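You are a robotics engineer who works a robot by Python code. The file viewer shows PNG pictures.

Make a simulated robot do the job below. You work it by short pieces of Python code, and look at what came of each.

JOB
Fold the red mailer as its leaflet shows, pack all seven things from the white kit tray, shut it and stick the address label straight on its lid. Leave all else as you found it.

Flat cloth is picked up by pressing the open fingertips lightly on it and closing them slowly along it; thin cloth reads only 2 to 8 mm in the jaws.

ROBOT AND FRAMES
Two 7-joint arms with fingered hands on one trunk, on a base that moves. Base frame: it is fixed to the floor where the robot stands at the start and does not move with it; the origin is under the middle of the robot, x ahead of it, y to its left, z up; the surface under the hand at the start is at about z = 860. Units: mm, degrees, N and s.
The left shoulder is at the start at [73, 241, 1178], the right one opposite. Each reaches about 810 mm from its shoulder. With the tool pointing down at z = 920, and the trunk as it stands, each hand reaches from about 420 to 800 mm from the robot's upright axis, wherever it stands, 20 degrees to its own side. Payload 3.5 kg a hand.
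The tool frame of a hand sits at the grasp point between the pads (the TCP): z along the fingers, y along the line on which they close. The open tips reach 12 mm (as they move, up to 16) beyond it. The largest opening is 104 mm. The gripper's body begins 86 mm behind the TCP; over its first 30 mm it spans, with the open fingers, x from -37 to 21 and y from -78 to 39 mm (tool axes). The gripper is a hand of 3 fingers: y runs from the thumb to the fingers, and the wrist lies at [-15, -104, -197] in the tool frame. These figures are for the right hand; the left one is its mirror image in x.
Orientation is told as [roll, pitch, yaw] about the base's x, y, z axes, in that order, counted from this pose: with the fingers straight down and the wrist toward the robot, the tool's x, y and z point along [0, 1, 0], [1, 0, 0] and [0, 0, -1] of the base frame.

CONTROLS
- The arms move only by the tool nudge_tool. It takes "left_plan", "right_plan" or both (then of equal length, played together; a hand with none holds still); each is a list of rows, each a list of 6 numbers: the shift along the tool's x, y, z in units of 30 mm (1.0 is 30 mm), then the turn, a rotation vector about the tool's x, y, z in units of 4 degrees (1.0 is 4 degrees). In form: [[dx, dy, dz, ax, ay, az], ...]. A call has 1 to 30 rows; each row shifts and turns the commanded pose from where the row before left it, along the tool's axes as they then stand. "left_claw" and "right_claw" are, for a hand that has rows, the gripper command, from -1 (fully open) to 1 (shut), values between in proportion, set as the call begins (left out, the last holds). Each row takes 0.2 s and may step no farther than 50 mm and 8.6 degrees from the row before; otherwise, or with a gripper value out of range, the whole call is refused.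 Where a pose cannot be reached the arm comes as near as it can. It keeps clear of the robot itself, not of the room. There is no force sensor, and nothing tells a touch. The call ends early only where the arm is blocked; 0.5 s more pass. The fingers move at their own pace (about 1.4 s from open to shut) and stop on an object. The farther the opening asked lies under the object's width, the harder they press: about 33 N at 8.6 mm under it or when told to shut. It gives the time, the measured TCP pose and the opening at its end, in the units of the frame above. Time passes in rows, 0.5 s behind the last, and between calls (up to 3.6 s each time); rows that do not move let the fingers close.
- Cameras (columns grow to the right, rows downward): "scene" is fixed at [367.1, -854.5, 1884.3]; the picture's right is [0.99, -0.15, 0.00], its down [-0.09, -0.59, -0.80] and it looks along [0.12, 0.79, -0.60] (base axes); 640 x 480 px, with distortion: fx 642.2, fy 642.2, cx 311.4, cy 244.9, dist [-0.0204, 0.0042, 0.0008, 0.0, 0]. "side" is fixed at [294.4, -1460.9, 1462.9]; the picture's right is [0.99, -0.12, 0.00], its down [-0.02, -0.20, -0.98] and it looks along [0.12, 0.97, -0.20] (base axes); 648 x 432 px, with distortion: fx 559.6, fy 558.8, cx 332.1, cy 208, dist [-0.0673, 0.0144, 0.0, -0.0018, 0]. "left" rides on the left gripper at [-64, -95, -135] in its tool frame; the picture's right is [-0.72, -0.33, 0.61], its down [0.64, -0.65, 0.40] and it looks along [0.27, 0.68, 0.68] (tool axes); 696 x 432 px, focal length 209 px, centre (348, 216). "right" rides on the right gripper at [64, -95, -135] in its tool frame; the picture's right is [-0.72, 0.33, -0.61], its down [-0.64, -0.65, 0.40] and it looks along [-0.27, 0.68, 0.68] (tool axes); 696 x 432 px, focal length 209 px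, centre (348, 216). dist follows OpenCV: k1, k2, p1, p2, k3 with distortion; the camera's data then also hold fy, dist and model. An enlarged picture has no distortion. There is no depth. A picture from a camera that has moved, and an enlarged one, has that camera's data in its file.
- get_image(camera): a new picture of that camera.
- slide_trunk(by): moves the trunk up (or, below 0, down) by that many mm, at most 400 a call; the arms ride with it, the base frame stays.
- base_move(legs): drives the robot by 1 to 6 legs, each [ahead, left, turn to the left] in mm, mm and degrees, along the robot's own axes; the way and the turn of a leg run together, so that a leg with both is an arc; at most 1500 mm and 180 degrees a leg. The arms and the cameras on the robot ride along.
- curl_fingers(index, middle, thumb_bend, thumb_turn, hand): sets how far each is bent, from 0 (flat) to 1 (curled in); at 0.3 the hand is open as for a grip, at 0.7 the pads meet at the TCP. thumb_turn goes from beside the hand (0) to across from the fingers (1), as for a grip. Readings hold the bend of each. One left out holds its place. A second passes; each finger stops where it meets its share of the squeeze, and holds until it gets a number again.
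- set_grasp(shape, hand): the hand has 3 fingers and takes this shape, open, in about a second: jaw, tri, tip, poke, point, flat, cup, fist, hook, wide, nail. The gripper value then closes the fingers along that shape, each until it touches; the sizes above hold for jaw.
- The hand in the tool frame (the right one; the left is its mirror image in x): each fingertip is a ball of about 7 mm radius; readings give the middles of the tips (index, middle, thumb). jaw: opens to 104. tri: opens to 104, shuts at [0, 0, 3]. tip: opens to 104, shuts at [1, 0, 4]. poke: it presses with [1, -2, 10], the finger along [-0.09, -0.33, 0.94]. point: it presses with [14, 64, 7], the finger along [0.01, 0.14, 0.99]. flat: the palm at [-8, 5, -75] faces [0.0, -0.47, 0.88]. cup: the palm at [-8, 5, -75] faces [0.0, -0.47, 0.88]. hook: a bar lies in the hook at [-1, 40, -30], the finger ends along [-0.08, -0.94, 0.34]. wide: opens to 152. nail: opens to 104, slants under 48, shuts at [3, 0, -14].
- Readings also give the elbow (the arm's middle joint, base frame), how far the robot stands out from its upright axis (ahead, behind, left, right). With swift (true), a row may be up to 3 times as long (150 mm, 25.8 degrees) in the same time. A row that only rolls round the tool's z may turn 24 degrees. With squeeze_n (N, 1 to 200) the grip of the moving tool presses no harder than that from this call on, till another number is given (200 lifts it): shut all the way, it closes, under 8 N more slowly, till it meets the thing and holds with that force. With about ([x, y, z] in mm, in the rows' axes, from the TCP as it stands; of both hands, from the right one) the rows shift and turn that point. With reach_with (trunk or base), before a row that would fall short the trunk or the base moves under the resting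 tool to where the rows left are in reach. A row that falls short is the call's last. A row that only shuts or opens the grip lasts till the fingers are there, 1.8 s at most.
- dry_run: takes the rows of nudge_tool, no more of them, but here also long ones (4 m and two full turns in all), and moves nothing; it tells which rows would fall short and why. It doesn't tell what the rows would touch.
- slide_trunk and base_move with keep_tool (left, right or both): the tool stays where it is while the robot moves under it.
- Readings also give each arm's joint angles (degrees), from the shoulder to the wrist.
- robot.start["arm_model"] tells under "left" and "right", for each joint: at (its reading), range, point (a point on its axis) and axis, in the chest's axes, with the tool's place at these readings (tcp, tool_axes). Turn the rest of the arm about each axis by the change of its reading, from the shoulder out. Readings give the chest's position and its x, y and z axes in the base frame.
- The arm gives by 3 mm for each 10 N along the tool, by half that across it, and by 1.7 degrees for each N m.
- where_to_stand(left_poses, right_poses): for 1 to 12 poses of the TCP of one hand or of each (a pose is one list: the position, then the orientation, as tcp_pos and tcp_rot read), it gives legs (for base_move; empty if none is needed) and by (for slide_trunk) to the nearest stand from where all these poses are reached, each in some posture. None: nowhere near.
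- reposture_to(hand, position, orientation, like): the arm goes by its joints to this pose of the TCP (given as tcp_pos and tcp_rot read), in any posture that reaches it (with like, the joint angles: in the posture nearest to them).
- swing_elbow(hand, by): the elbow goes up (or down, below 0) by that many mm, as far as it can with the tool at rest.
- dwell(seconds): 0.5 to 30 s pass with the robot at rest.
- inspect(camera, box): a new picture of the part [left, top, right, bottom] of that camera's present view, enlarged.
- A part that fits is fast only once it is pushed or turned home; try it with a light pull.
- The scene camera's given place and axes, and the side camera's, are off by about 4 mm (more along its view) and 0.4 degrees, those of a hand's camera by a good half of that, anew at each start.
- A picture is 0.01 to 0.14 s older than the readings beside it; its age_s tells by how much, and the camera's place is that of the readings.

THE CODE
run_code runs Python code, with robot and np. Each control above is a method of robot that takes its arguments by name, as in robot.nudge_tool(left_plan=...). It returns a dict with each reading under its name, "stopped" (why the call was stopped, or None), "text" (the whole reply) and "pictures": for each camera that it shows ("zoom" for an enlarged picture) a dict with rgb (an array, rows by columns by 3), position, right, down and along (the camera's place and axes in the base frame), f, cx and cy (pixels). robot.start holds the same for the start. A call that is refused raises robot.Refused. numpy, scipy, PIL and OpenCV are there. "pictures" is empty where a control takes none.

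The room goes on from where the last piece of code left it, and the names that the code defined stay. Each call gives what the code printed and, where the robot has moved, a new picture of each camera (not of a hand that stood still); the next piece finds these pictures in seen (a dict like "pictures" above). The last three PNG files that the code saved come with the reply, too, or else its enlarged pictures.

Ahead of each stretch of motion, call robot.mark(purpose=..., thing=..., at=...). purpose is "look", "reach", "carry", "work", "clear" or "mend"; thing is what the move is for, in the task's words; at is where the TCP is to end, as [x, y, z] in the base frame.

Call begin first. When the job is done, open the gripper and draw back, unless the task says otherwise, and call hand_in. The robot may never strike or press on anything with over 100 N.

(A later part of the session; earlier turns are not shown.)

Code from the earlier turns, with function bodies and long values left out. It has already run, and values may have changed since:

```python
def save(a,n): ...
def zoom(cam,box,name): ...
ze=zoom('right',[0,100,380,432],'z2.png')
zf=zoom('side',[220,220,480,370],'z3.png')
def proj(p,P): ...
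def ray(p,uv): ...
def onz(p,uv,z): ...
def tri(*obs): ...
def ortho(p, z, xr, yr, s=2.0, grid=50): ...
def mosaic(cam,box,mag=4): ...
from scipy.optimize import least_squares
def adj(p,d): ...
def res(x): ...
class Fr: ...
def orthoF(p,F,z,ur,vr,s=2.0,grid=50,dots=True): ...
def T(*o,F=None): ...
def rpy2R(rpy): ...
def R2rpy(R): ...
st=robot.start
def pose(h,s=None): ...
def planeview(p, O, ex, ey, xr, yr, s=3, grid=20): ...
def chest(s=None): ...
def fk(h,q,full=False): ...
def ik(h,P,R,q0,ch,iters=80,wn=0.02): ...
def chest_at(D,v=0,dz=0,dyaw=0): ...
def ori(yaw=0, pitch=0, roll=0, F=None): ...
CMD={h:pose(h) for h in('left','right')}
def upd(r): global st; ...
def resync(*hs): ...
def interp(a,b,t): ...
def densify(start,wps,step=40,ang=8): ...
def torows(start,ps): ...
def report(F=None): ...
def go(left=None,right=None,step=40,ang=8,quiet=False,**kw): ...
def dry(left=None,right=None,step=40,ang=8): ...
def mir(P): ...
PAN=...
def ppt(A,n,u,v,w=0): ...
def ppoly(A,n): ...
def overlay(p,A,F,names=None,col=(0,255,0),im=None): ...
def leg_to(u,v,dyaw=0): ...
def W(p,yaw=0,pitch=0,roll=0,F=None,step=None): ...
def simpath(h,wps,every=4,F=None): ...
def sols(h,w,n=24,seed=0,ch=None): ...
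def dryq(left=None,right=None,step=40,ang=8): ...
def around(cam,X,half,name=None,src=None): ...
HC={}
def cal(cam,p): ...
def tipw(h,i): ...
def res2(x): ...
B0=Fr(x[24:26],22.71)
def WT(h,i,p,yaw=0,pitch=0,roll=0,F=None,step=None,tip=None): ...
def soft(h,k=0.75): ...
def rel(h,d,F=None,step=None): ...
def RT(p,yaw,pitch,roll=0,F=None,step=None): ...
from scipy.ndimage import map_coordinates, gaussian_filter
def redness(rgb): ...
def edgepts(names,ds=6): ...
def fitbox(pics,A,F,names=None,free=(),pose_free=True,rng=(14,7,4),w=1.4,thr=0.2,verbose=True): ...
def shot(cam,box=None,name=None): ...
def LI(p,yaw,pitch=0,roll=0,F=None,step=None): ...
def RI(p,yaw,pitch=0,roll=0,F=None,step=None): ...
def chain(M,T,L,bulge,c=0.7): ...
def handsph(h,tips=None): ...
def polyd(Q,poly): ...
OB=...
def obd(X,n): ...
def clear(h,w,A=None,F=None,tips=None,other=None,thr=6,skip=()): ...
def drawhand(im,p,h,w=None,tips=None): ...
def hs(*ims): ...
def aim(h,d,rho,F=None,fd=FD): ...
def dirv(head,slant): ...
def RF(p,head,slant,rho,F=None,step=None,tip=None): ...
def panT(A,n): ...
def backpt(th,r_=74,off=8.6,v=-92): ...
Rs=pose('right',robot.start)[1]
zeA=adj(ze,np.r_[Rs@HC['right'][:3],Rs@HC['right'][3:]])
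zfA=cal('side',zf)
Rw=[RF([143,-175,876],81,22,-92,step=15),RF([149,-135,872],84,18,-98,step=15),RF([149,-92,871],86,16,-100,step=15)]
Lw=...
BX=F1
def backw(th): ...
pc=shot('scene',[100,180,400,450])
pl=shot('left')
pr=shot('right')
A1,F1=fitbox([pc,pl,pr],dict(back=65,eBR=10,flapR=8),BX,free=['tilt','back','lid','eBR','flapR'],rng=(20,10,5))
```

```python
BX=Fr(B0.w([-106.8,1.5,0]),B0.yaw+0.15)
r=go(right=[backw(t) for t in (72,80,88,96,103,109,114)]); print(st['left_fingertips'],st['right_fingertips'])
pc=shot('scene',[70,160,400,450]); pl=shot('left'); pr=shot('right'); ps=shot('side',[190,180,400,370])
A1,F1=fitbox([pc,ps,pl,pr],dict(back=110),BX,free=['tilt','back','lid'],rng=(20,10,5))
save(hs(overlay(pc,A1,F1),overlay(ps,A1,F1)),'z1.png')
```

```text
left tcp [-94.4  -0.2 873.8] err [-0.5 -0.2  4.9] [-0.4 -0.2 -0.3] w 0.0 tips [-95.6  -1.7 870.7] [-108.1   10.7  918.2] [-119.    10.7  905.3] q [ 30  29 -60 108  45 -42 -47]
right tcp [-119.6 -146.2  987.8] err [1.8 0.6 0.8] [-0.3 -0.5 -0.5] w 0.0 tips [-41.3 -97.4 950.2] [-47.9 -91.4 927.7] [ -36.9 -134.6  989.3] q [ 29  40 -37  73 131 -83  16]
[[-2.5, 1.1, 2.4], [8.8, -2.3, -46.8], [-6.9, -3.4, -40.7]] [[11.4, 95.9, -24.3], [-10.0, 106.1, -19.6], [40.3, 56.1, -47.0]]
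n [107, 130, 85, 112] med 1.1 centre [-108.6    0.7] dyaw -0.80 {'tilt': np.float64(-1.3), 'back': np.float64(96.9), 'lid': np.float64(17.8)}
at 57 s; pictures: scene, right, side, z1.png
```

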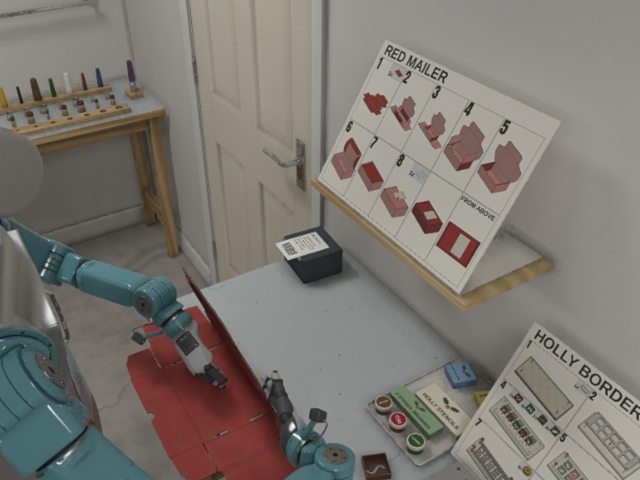

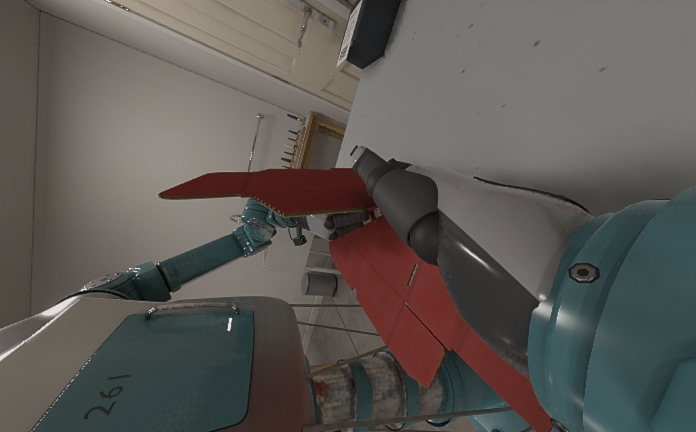

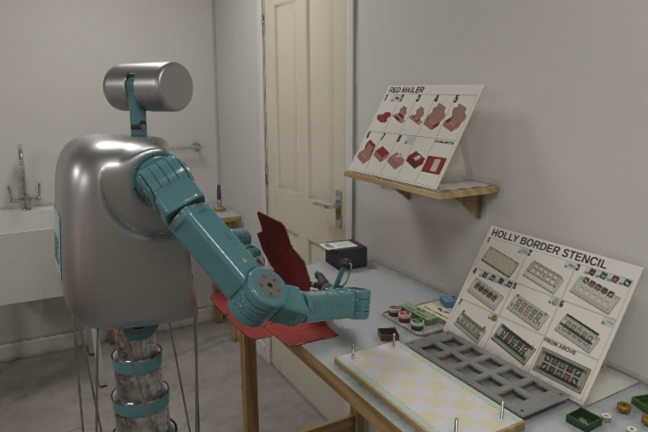

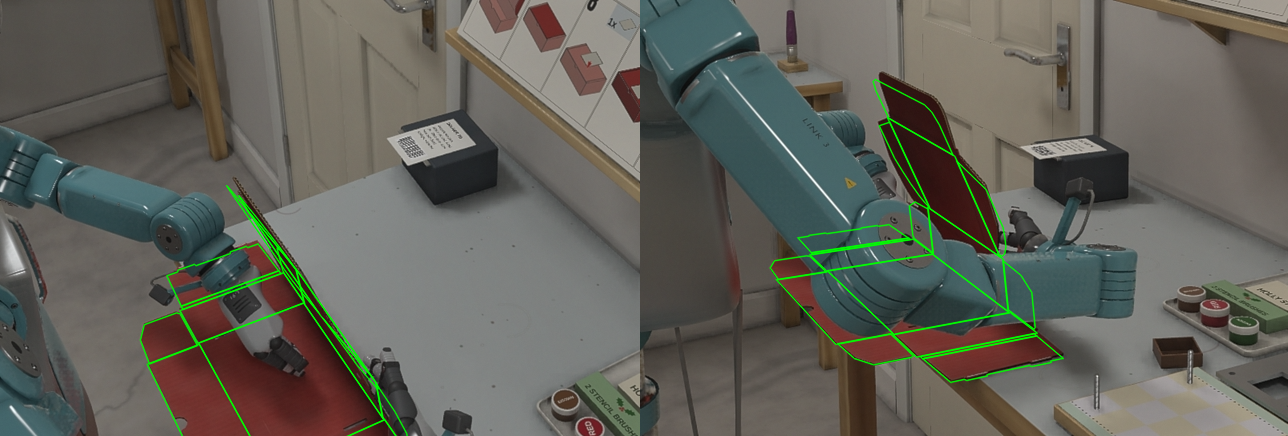

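```python
def fitbox(pics,A,F,names=None,free=(),pose_free=True,rng=(14,7,4),thr=0.2,verbose=True,minang=12):
    E=edgepts(names or list(PAN)); Rm=[redness(p['rgb']) for p in pics]
    free=list(free); x=np.r_[F.c[:2],F.yaw,[A.get(k,0) for k in free]].astype(float); xi=x.copy()
    nm=np.array([e[0] for e in E]); Pl=np.array([[*e[1],0] for e in E]); Nl=np.array([[*e[2],0] for e in E]); ms={n:nm==n for n in set(nm)}
    def world(x):
        A2=dict(A); A2.update(zip(free,[float(v) for v in x[3:]])); F2=Fr(x[:2],x[2]); X=np.zeros_like(Pl); N=np.zeros_like(Pl); Z=np.zeros_like(Pl)
        for n,m in ms.items():
            R,t=panT(A2,n); X[m]=Pl[m]@R.T+t; N[m]=Nl[m]@R.T; Z[m]=R[:,2]
        return F2.w(X),N@F2.R.T,Z@F2.R.T,A2,F2
    for rg_ in rng:
        X,N,Z,_,_=world(x); Mt_=[]; s_=np.arange(-rg_,rg_+.01,0.2)
        for p,rm in zip(pics,Rm):
            V=p['position']-X; cs=(V*Z).sum(1)/np.linalg.norm(V,axis=1); sg=np.sign(cs)*1.4; Xs=X+sg[:,None]*Z
            uv=proj(p,Xs[:,None,:]+s_[None,:,None]*N[:,None,:]); val=map_coordinates(rm,[uv[...,1],uv[...,0]],order=1,cval=np.nan)
            tn=proj(p,Xs+np.cross(Z,N))-proj(p,Xs); ok=[];tg=[];nr=[]
            for i in range(len(X)):
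                v=val[i]
                if abs(cs[i])<np.sin(np.radians(minang)) or np.isnan(v).any() or (X[i]-p['position'])@p['along']<10: continue
                c=np.where((v[:-1]>thr)&(v[1:]<=thr))[0]
                if len(c)!=1 or v[0]<thr or v[-1]>thr: continue
                n_=np.array([-tn[i,1],tn[i,0]])/np.linalg.norm(tn[i])
                ok.append(i); tg.append(uv[i,c[0]]); nr.append(n_*np.linalg.norm(V[i])/p['f'])
            ok=np.array(ok,int); Mt_.append((ok,np.array(tg).reshape(-1,2),np.array(nr).reshape(-1,2),sg[ok]))
        def rs(x):
            X,_,Z,_,_=world(x)
            return np.concatenate([((proj(p,X[o]+g[:,None]*Z[o])-t)*n).sum(1) for p,(o,t,n,g) in zip(pics,Mt_)]+[(x[:3]-xi[:3])*(0.05 if pose_free else 50),(x[3:]-xi[3:])*0.02])
        s=least_squares(rs,x,loss='cauchy',f_scale=max(0.6,rg_/6)); x=s.x
    _,_,_,A2,F2=world(x)
    if verbose: print('n',[len(m[0]) for m in Mt_],'med',np.round(np.median(np.abs(s.fun)),2),'centre',B0.l(F2.c)[:2],'dyaw %.2f'%(F2.yaw-B0.yaw),{k:round(A2[k],1) for k in free})
    return A2,F2
A1,F1=fitbox([pc,ps,pl,pr],dict(back=108),BX,free=['back'],rng=(12,6,4))
r=go(right=[backw(t) for t in (106,98,90,82,75)])
pc=shot('scene',[70,160,400,450]); pl=shot('left'); pr=shot('right'); ps=shot('side',[190,180,400,370])
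A1,F1=fitbox([pc,ps,pl,pr],dict(back=82),BX,free=['back'],rng=(30,15,6,4))
save(hs(overlay(pc,A1,F1),overlay(ps,A1,F1)),'z1.png')
```

```text
n [93, 217, 88, 99] med 0.84 centre [-108.3    2.7] dyaw -0.83 {'back': 106.6}
left tcp [-93.    0.4 873.1] err [0.8 0.4 4.2] [-0.4 -0.2 -0.3] w 0.0 tips [-94.2  -1.1 870. ] [-106.7   11.3  917.5] [-117.6   11.4  904.6] q [ 29  29 -60 108  45 -42 -47]
right tcp [ -40.9 -138.3 1012.8] err [ 1.3 -0.5 -1.2] [-0.3 -0.  -0. ] w 0.0 tips [  12.8 -100.   938.3] [ -8.3 -90.4 928.7] [  31.3 -139.1  970.9] q [ 37  35 -41  61 137 -82  45]
n [238, 226, 76, 102] med 0.52 centre [-107.3    2.5] dyaw -0.72 {'back': 76.9}
at 59 s; pictures: scene, right, side, z1.png
```

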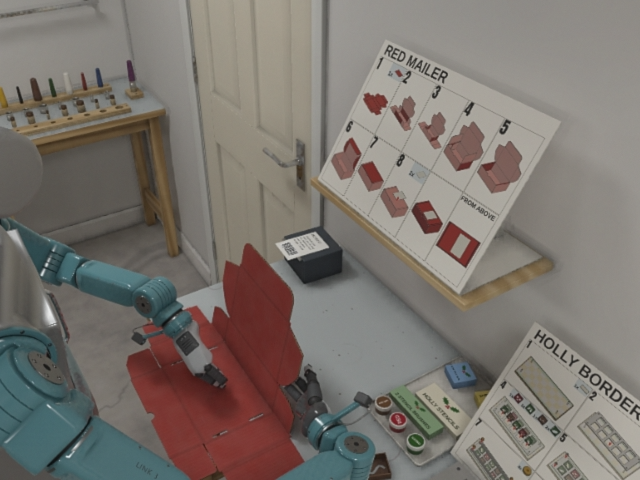

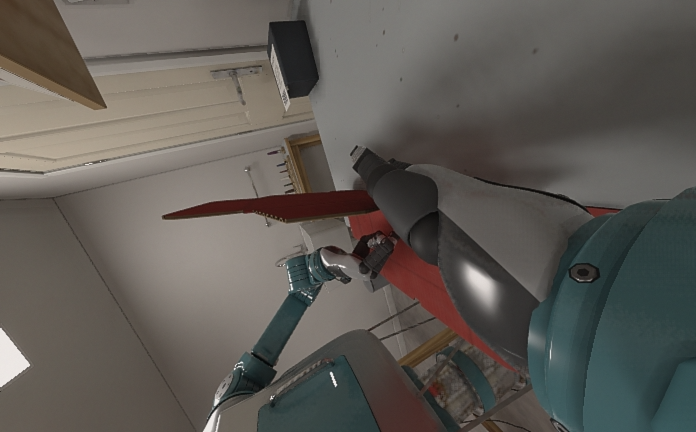

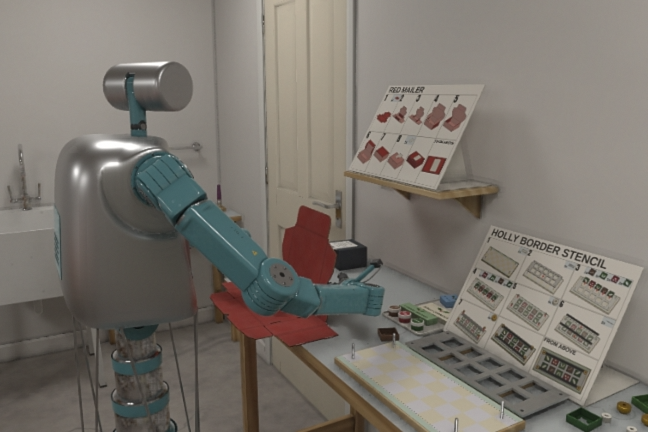

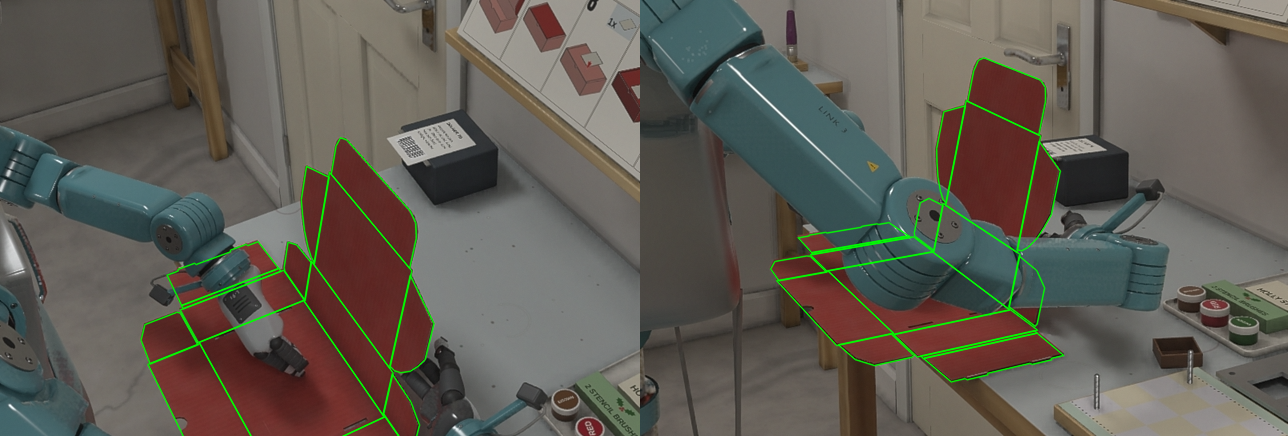

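```python
print(st['right_fingertips'])
r=go(right=[backw(t) for t in (86,97,107,115,121,126.5)]); print(st['right_fingertips'])
pl=shot('left'); pr=shot('right'); ps=shot('side',[190,180,400,370])
A1,F1=fitbox([ps,pl,pr],dict(back=119,lid=-4),BX,free=['back','lid'],rng=(15,8,4))
im1=overlay(ps,A1,F1)
r=go(right=[backw(t) for t in (118,108,98,88,78,70)]); print(st['right_fingertips'])
pc=shot('scene',[70,160,400,450]); pl=shot('left'); pr=shot('right'); ps=shot('side',[190,180,400,370])
A1,F1=fitbox([pc,ps,pl,pr],dict(back=87),BX,free=['back','lid'],rng=(30,15,6,4))
save(hs(im1,overlay(ps,A1,F1)),'z1.png')
```

```text
[[11.4, 95.9, -24.3], [-10.7, 100.7, -13.4], [40.3, 56.1, -47.0]]
left tcp [-92.9   0.2 872.9] err [0.9 0.2 4. ] [-0.5 -0.2 -0.2] w 0.0 tips [-94.5   5.8 869.2] [-106.6   11.1  917.2] [-116.5   11.9  904.5] q [ 29  29 -60 108  45 -42 -47]
right tcp [-141.9 -150.   968.7] err [-0.8  0.3 -0.6] [ 0.1 -0.6 -0.3] w 0.0 tips [-61.1 -97.  944.5] [-65.  -91.  920.3] [ -61.1 -134.5  983.6] q [ 26  40 -37  74 129 -84   5]
[[11.4, 95.9, -24.3], [-11.1, 106.0, -19.1], [40.3, 56.1, -47.0]]
n [106, 108, 128] med 0.5 centre [-111.2    5.9] dyaw -2.41 {'back': 118.8, 'lid': -2.7}
left tcp [-92.7  -0.  872.9] err [ 1.2 -0.   4. ] [-0.4 -0.2 -0.2] w 0.0 tips [-94.4   6.  870.9] [-106.4   10.8  917.3] [-117.1   10.5  905.1] q [ 30  29 -60 108  45 -42 -47]
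right tcp [ -28.8 -136.1 1012.9] err [ 2.1  1.  -1. ] [ 0.1  0.2 -0. ] w 0.0 tips [ 19.8 -98.3 934.7] [  1.9 -89.1 922.3] [  39.9 -138.2  965.3] q [ 38  34 -41  59 137 -82  49]
[[11.4, 95.9, -24.3], [-9.5, 104.7, -17.7], [40.3, 56.1, -47.0]]
n [100, 128, 58, 83] med 0.6 centre [-110.6    5.6] dyaw -2.54 {'back': 77.3, 'lid': 7.1}
at 63 s; pictures: scene, right, side, z1.png
```

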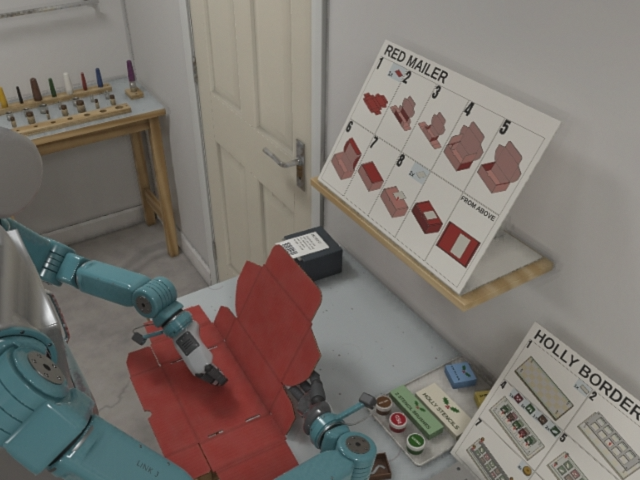

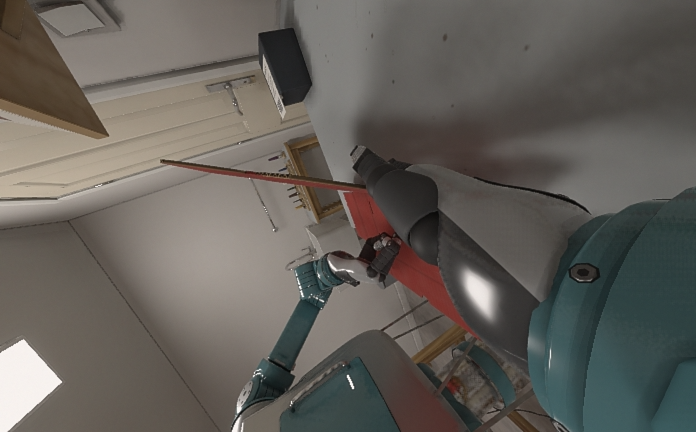

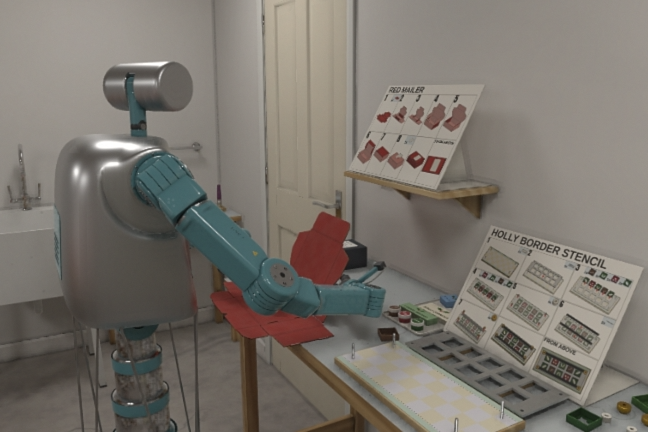

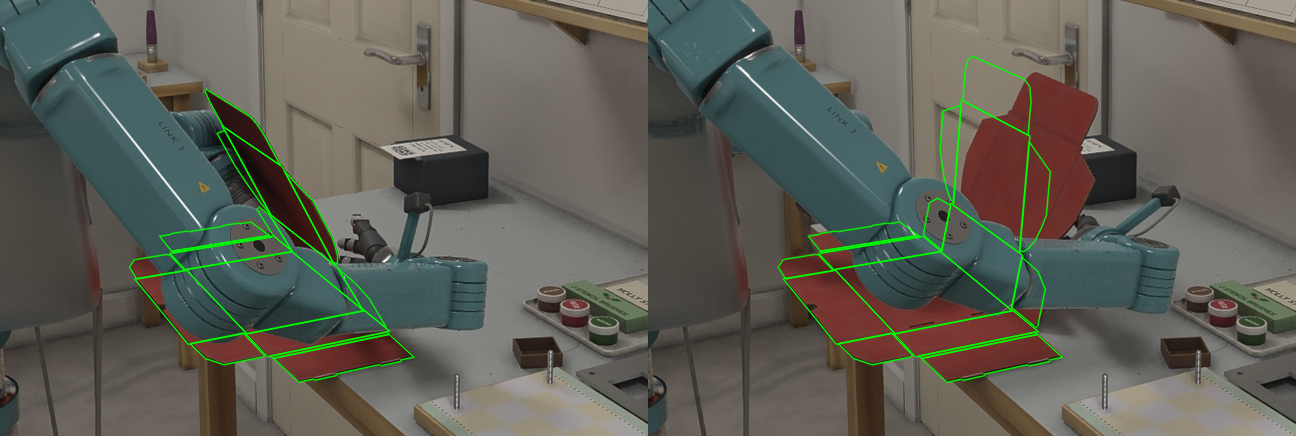

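```python
A1,F1=fitbox([pc,ps,pl,pr],dict(back=62),F1,free=['back'],rng=(15,6,4)); BX=F1
r=go(right=[backw(t) for t in (60,50,40)]); print(st['right_fingertips'])
pc=shot('scene',[70,160,400,450]); pl=shot('left'); pr=shot('right'); ps=shot('side',[190,180,400,370])
def scan(pics,A,F,key,vals,names):
    best=[]
    Rm=[redness(p['rgb']) for p in pics]
    for a in vals:
        A2=dict(A); A2[key]=a; sc=0
        for p,rm in zip(pics,Rm):
            for n in names:
                E=edgepts([n]); R,t=panT(A2,n); X=np.array([[*e[1],0] for e in E]); N=np.array([[*e[2],0] for e in E])
                ui=proj(p,F.w((X-3*N)@R.T+t)); uo=proj(p,F.w((X+3*N)@R.T+t))
                vi=map_coordinates(rm,[ui[:,1],ui[:,0]],order=1); vo=map_coordinates(rm,[uo[:,1],uo[:,0]],order=1)
                sc+=((vi>.2)&(vo<.2)).sum()
        best.append(sc)
    return vals[int(np.argmax(best))]
b0=scan([pc,ps],{},BX,'back',np.arange(20,90,1.5),['tuck','flapL','flapR']); print(b0)
A1,F1=fitbox([pc,ps,pl,pr],dict(back=b0),BX,free=['back','lid'],rng=(8,4))
print(clear('right',pose('right'),A1,F1,thr=12))
save(hs(overlay(pc,A1,F1),overlay(ps,A1,F1)),'z1.png')
```

```text
n [242, 232, 57, 78] med 0.51 centre [-110.8    5.5] dyaw -2.62 {'back': 61.9}
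left tcp [-92.9  -0.9 873.8] err [ 0.9 -0.9  4.9] [-0.4 -0.3 -0.1] w 0.0 tips [-96.    4.7 870.6] [-106.7    9.9  918.1] [-117.5    9.7  906. ] q [ 30  29 -60 107  45 -42 -47]
right tcp [  23.8 -138.7  992.9] err [-0.4  0.5 -1.4] [-0.1 -0.1  0. ] w 0.0 tips [  39.  -105.1  900.4] [ 17.8 -91.7 895.6] [  63.4 -149.3  920.1] q [ 39  32 -44  53 142 -75  71]
[[11.4, 95.9, -24.3], [-11.1, 106.1, -18.0], [40.3, 56.1, -47.0]]
48.5
n [234, 232, 64, 51] med 0.51 centre [-110.8    5.4] dyaw -2.55 {'back': 47.8, 'lid': -0.6}
back/mid1:6 back/mid2:7 eBR/mid0:1 eBR/mid1:1 eBR/mid2:7 flapR/mid0:8 flapR/mid1:6 flapR/mid2:8 lid/mid1:8 lid/mid2:8
at 64 s; pictures: scene, right, side, z1.png
```

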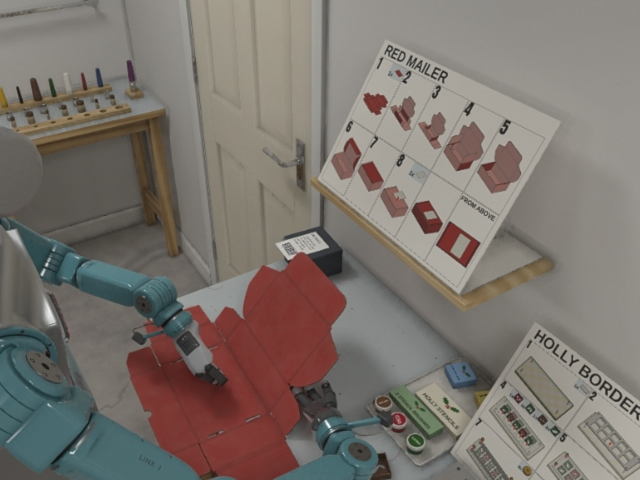

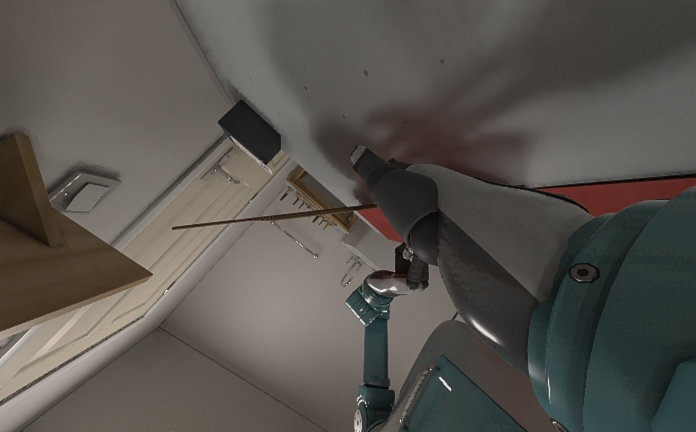

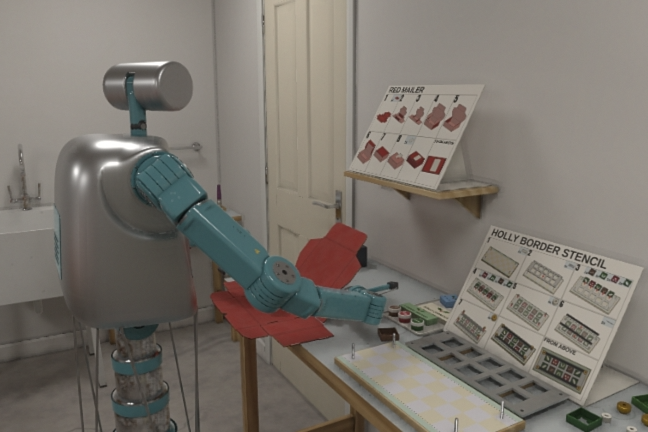

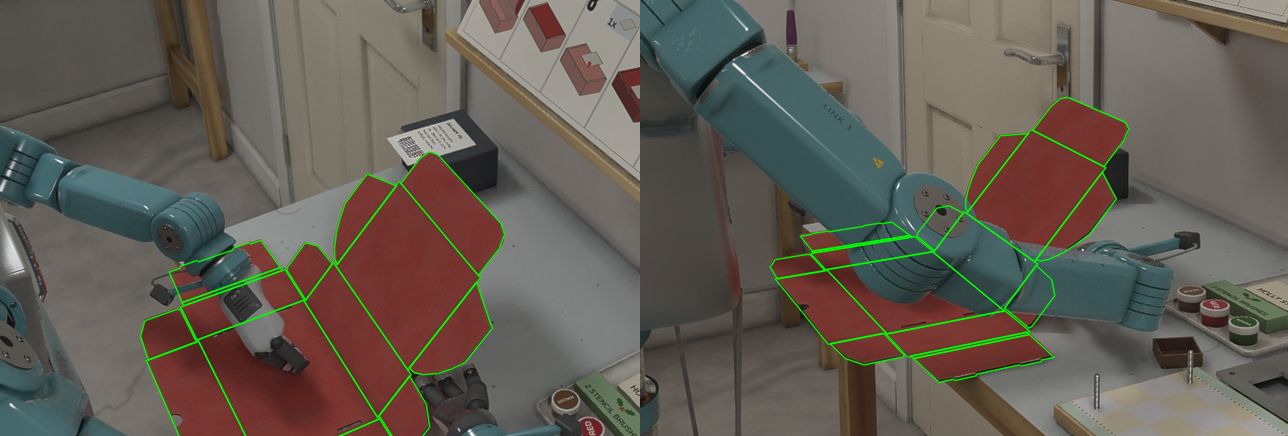

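```python
BX=F1; A=dict(back=47.8,piv=-147.6-B0.l(BX.c)[0])
FLATR=np.array([[11.4,95.9,-24.3],[-10.7,106.2,-18.7],[41,57.3,-47.3]]); FLATL=FLATR*[-1,1,1]; ML=FLATL[1]; MR=FLATR[1]
def LF(p,head,slant,rho,F=None,step=None,tip=None):
    F=F or BX; R=aim('left',dirv(head,slant),rho,F); o=(F.w(p)-R@(ML if tip is None else tip),R)
    return o if step is None else o+(step,)
def backw(th): 
    return RF(backpt(th,np.interp(th,[45,130,170],[66,62,58]),np.interp(th,[45,90,130],[9,6,5.5]),np.interp(th,[45,80,110],[-92,-80,-65])),np.interp(th,[15,60,90,130],[86,87,90,90]),np.interp(th,[45,110,165],[12,10,20]),np.interp(th,[40,90,130,165],[-90,-45,-5,40]))
for hd,sl in((-45,24),(-35,24)):
    Lh=LF([2,-5,866],hd,sl,94)
    print(hd,sl,'wrist',B0.l(Lh[0]+Lh[1]@np.array([15,-104,-197])),[BX.l(Lh[0]+Lh[1]@t) for t in FLATL],clear('left',Lh,A,tips=FLATL,thr=10))
    dryq(left=[LI([0,10,900],-80,10,20,F=BX),LF([2,-5,900],hd,sl+10,94),Lh])
    for th in(130,145,155,165):
        print(' ',th,'R:',clear('right',backw(th),dict(back=th),thr=0,other=(Lh,FLATL)),' || L:',clear('left',Lh,dict(back=th),tips=FLATL,thr=0,skip=('base','table')),'|| lid-20:',clear('left',Lh,dict(back=th,lid=-20),tips=FLATL,thr=0,skip=('base','table')))
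dryq(right=[backw(t) for t in range(45,170,8)])
```

```text
-45 24 wrist [-277.7  192.   969.8] [array([-22.1, -11.9, 866.7]), array([  2.,  -5., 866.]), array([-74.1,  -0.7, 874.6])] base/idx1:4 base/idx2:-3 base/mid1:3 base/mid2:-4 base/thb1:10 base/thb2:4 front/thb0:9 front/thb1:7 front/thb2:4 table/idx1:6 table/idx2:0 table/mid1:6 table/mid2:-1
every row is in reach
  130 R: back/mid1:-2 back/mid2:-4 lid/mid1:-1 lid/mid2:-1  || L:  || lid-20: 
  145 R: back/mid1:0 back/mid2:-4  || L:  || lid-20: 
  155 R: back/mid2:-4  || L: flapL/flange:-1 || lid-20: 
  165 R: back/mid2:-4  || L: flapL/flange:-8 flapL/palm:-18 lid/idx0:-6 lid/mid0:-10 lid/mid1:-5 lid/palm:-13 tuck/palm:-7 || lid-20: 
-35 24 wrist [-308.4  159.8  969.8] [array([-20.5, -15.9, 866.7]), array([  2.,  -5., 866.]), array([-73.7, -14. , 874.6])] base/idx1:4 base/idx2:-3 base/mid1:3 base/mid2:-4 base/thb2:4 front/thb0:9 front/thb1:7 front/thb2:4 table/idx1:6 table/idx2:0 table/mid1:6 table/mid2:-1
every row is in reach
  130 R: back/mid1:-2 back/mid2:-4 lid/mid1:-1 lid/mid2:-1  || L:  || lid-20: 
  145 R: back/mid1:0 back/mid2:-4  || L:  || lid-20: 
  155 R: back/mid2:-4  || L:  || lid-20: 
  165 R: back/mid2:-4  || L: flapL/palm:-7 lid/flange:-5 lid/idx0:-4 lid/mid0:-10 lid/mid1:-4 lid/palm:-15 tuck/cam:-3 tuck/flange:-19 tuck/palm:-13 || lid-20: 
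every row is in reach
at 64 s; pictures: scene, side
```

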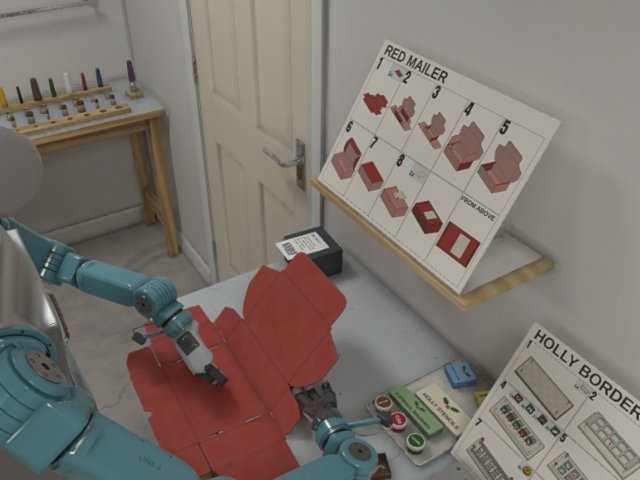

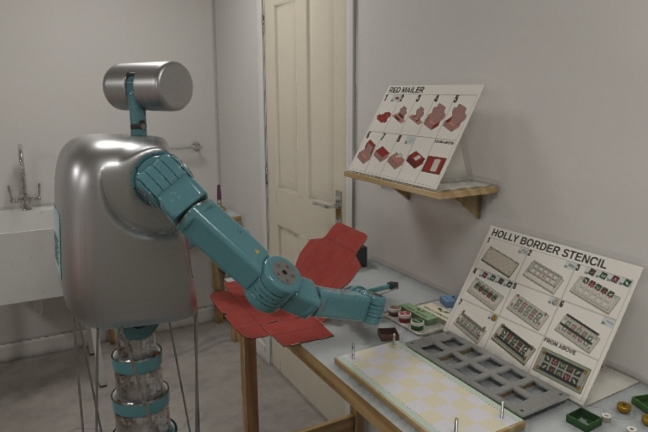

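```python
Lh=LF([10,-8,864.5],-40,24,93)
Lpre=LF([8,-6,880],-40,26,93)
mid=interp(LI([5,5,905],-90,10,28,F=BX),Lpre,0.55); mid=(mid[0]+np.array([0,0,28.]),mid[1])
print(clear('left',mid,A,tips=FLATL,thr=20),'|',clear('left',mid,A,thr=20))
for w in densify(mid,[Lpre]): print('>',clear('left',w,A,tips=FLATL,thr=10))
robot.mark(purpose="reach",thing="base of the red mailer, to hold it",at=[float(v) for v in Lh[0]])
r=go(left=[rel('left',[-2,2,22]),mid],quiet=True); soft('left',.3)
r=upd(robot.set_grasp(shape='flat',hand='left'))
r=go(left=[Lpre],left_claw=-1.0); print(st['left_fingertips'])
```

```text
| 
> 
> 
> 
> 
left tcp [-176.4   59.2  830.5] err [ 2.3 -0.8 -1.4] [-0.   0.   0.1] w 0.0 tips [-125.8   -8.8  876.9] [-100.4   -1.1  879.2] [-176.4   -1.2  890. ] q [-10  25 -36 120  10 -40  -3]
right tcp [  24.1 -138.9  992.6] err [-0.1  0.4 -1.7] [-0.2 -0.1 -0.1] w 0.0 tips [  39.3 -105.4  900.1] [ 18.2 -92.  895.3] [  63.6 -149.6  919.8] q [ 39  32 -44  53 142 -74  71]
[[-12.0, 93.4, -21.8], [11.2, 106.2, -19.3], [-40.8, 57.3, -47.4]]
at 69 s; pictures: scene, left, side
```

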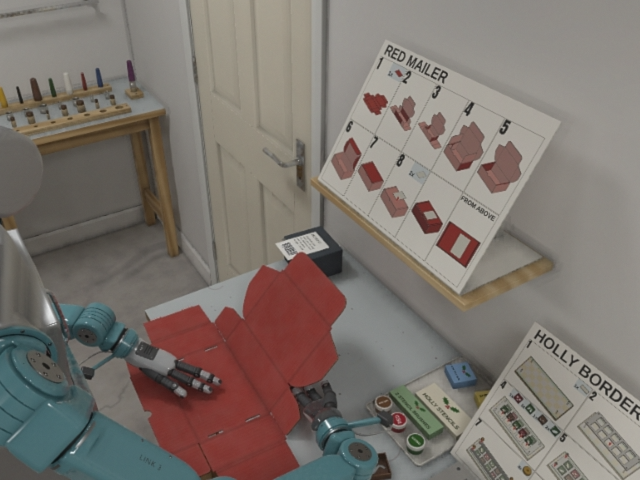

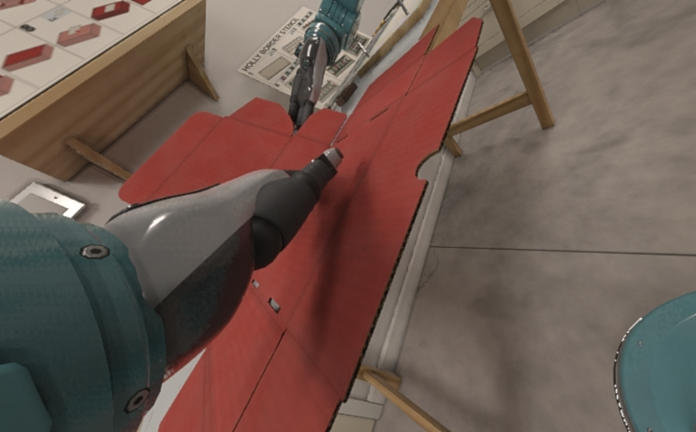

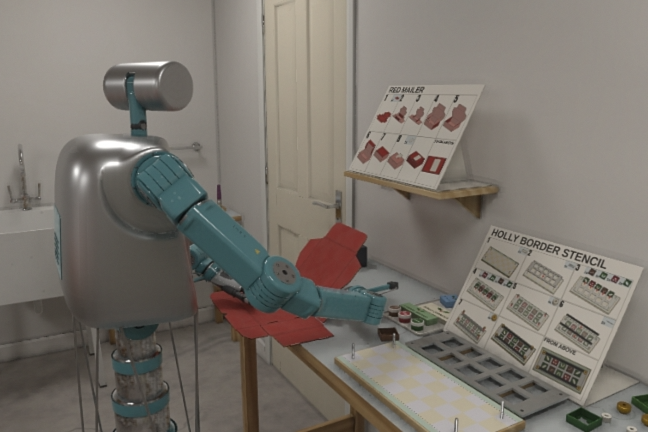

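```python
Lh=LF([10,-8,861],-40,26,90)
r=go(left=[LF([9.5,-7.5,871],-40,26,90),Lh+(3.5,)]); print(st['left_fingertips'])
robot.mark(purpose="work",thing="back wall of the red mailer, creased",at=[float(v) for v in backw(162)[0]])
r=go(right=[backw(t) for t in (48,57,67,78,89,100,111,122,132)]); print(st['left_fingertips'],st['right_fingertips'])
pl=shot('left'); pr=shot('right'); ps=shot('side',[190,180,400,370]); pc=shot('scene',[70,200,400,480])
A1,F1=fitbox([ps,pl,pr,pc],dict(A,back=130),BX,free=['back','tilt'],rng=(15,8,4))
save(hs(overlay(pc,A1,F1),overlay(ps,A1,F1)),'z1.png')
```

```text
left tcp [-178.2   55.2  816.2] err [1.5 0.7 2.9] [-0.7 -0.6  0.1] w 0.0 tips [-123.5  -10.1  867.9] [-99.1  -2.1 867.9] [-174.4   -1.4  878.4] q [-11  24 -36 117  12 -36  -3]
right tcp [  23.8 -138.7  992.6] err [-0.4  0.5 -1.7] [-0.2 -0.1 -0.1] w 0.0 tips [  39.1 -105.2  900.1] [ 17.9 -91.9 895.3] [  63.3 -149.5  919.8] q [ 39  32 -44  53 142 -75  70]
[[-11.4, 95.9, -24.4], [11.0, 108.0, -20.7], [-39.3, 57.5, -47.2]]
left tcp [-177.8   53.4  817.2] err [ 1.9 -1.1  3.9] [-0.7 -0.9 -0.1] w 96.1 tips [-124.4  -12.6  869.4] [-100.5   -3.6  868.4] [-174.5   -3.2  879.4] q [-11  24 -36 117  12 -36  -3]
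right tcp [-163.8 -117.6  941.2] err [0.  0.4 0.4] [ 0.1 -0.3 -0.2] w 0.0 tips [-78.3 -66.6 936.2] [-71.8 -62.6 911.6] [ -89.  -102.6  975.3] q [ 19  39 -33  84 121 -74  -4]
[[-12.3, 95.7, -24.7], [10.6, 106.3, -20.3], [-39.3, 57.5, -47.2]] [[11.4, 95.9, -24.3], [-11.2, 108.2, -22.8], [40.3, 56.1, -47.0]]
n [75, 79, 122, 181] med 0.6 centre [-112.5    6.3] dyaw -3.19 {'back': 129.3, 'tilt': -0.2}
at 75 s; pictures: scene, right, left, side, z1.png
```

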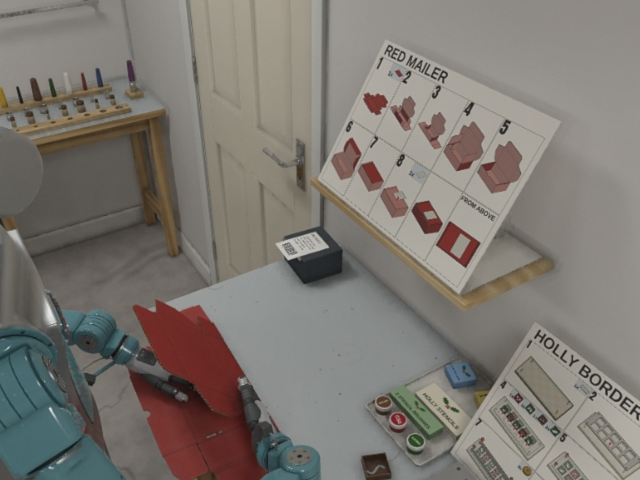

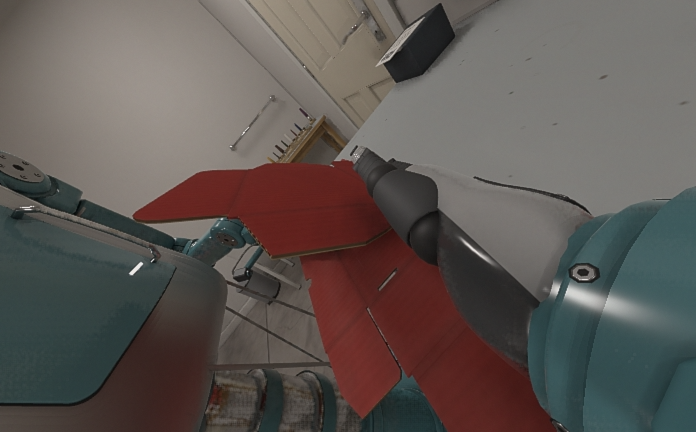

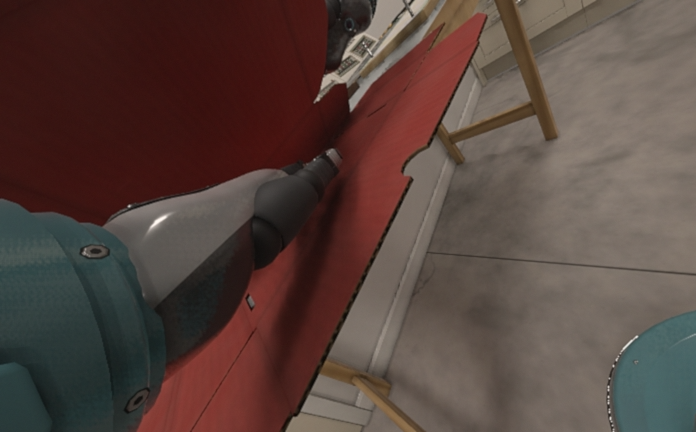

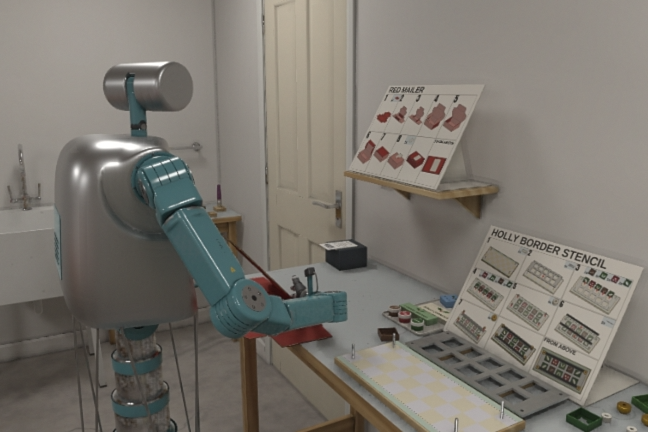

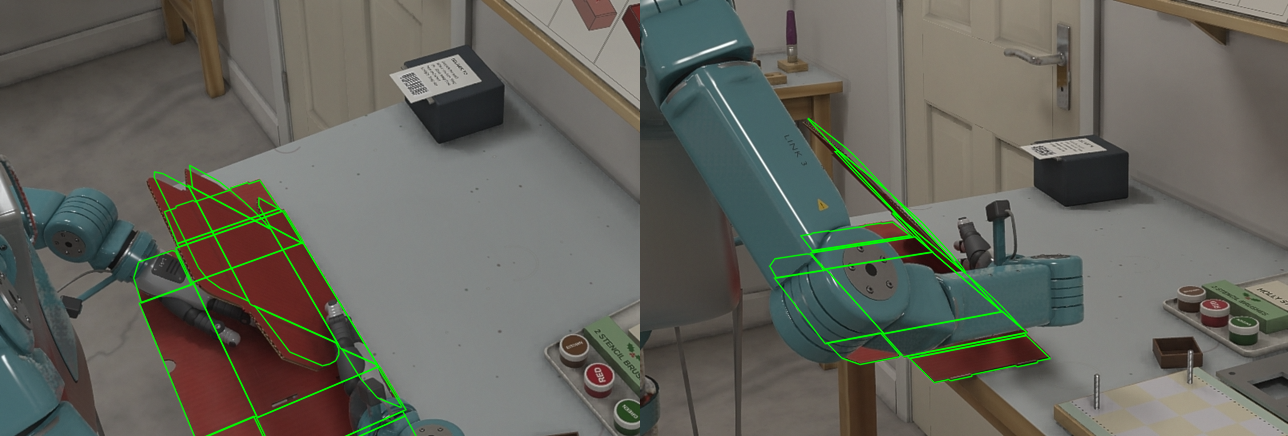

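```python
BX=F1
def armclear(h,wps,every=3):
    q=np.array(st[h+'_joint angles']); out=[]
    for i,(P,R) in enumerate(densify(CMD[h],wps)):
        q,e,m,pts=ik(h,P,R,q,chest(),12,0.01)
        X=B0.l(pts[5]+np.linspace(0,1,15)[:,None]*(pts[3]-pts[5])); rr=np.linspace(40,62,15)
        d={n:float((obd(X,n)-rr).min()) for n in list(OB)+['holly']}; k=min(d,key=d.get); out.append((round(d[k]),k,i))
    return min(out)
Rw=[backw(t) for t in (139,146,152,157,161,165)]
print(armclear('right',Rw),[clear('right',w,thr=8) for w in Rw])
r=go(right=Rw); print(st['left_fingertips'],st['right_fingertips'])
pl=shot('left'); pr=shot('right'); ps=shot('side',[190,220,400,370]); pc=shot('scene',[70,260,360,480])
A1,F1=fitbox([ps,pr,pc],dict(A,back=162,lid=-8),BX,free=['back','lid','flapR'],rng=(15,8,4))
save(hs(overlay(pc,A1,F1),overlay(pr,A1,F1)),'z1.png')
```

```text
(59, 'bolt2', 0) ['', '', '', '', '', '']
left tcp [-179.2   54.2  817. ] err [ 0.5 -0.3  3.7] [-0.9 -0.9 -0.3] w 96.1 tips [-126.   -11.8  869.3] [-102.1   -2.8  868.3] [-176.    -2.3  879.3] q [-11  24 -36 117  12 -36  -3]
right tcp [-169.8 -131.8  868.5] err [3.4 1.8 7.9] [ 2.1 -2.  -0.6] w 0.0 tips [-106.9  -64.   917.9] [-86.3 -59.5 902.6] [-140.1  -99.2  941.1] q [ 15  40 -32  88 108 -68 -41]
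[[-12.3, 95.7, -24.7], [10.6, 106.3, -20.3], [-39.3, 57.5, -47.2]] [[12.9, 99.7, -29.6], [-10.0, 111.8, -27.4], [41.1, 57.5, -47.0]]
n [73, 95, 207] med 0.59 centre [-113.6    6.3] dyaw -3.47 {'back': 168.5, 'lid': -23.3, 'flapR': 3.9}
at 77 s; pictures: scene, right, side, z1.png
```

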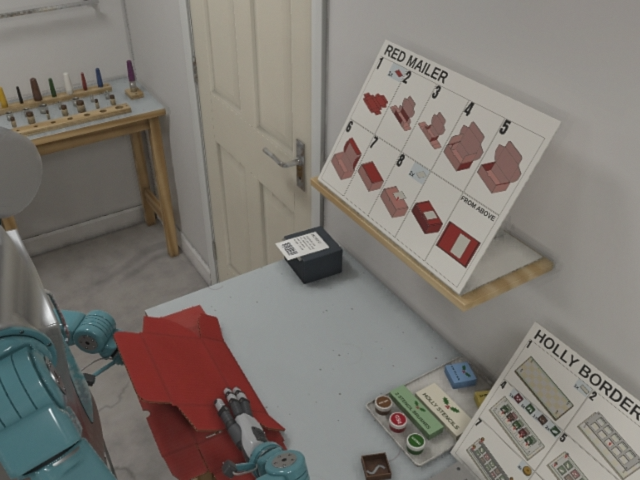

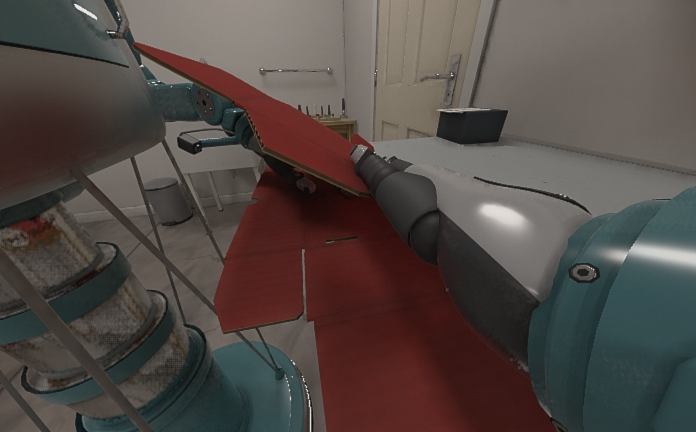

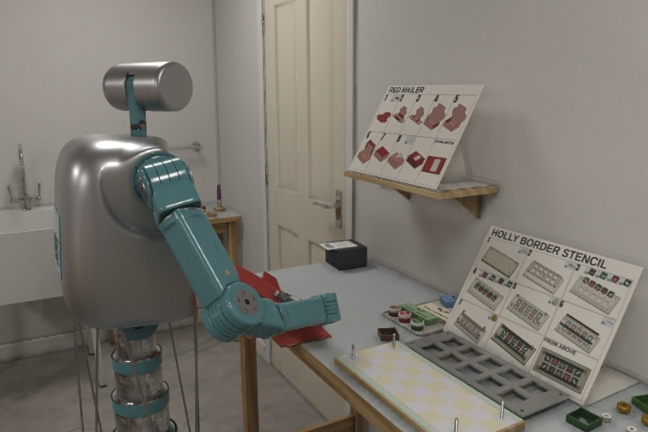

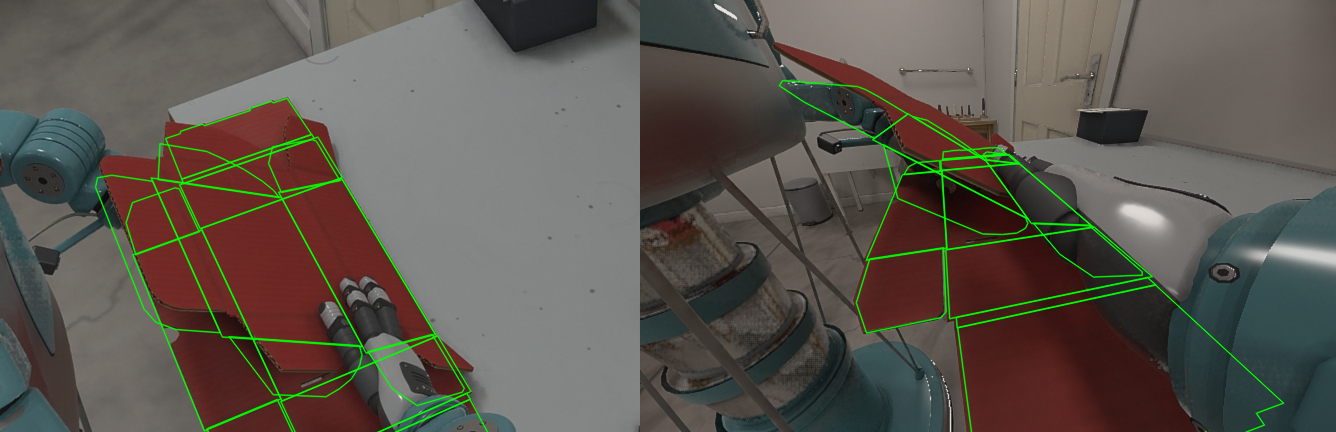

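```python
p1=shot('scene',[165,295,245,355]); p2=shot('scene',[225,395,305,455]); ps=shot('side',[215,255,345,355])
A1,F1=fitbox([ps,pr,pc],dict(A,back=146,lid=0),BX,names=['tuck','lid','flapL','front','eFR','eFL','inL','inR'],free=['back'],rng=(10,5,3))
save(hs(p1['rgb'],p2['rgb']),'z1.png')
A2=dict(A1,eBL=-30,eBR=-30)
save(hs(overlay(p1,A2,F1,['back','eBL','eBR','outL','outR']),overlay(p2,A2,F1,['back','eBL','eBR','outL','outR'])),'z2.png')
save(hs(ps['rgb'],overlay(pr,A1,F1)),'z3.png')
```

```text
n [44, 73, 135] med 0.47 centre [-113.4    6.3] dyaw -3.49 {'back': 146.8}
at 77 s; pictures: z1.png, z2.png, z3.png
```

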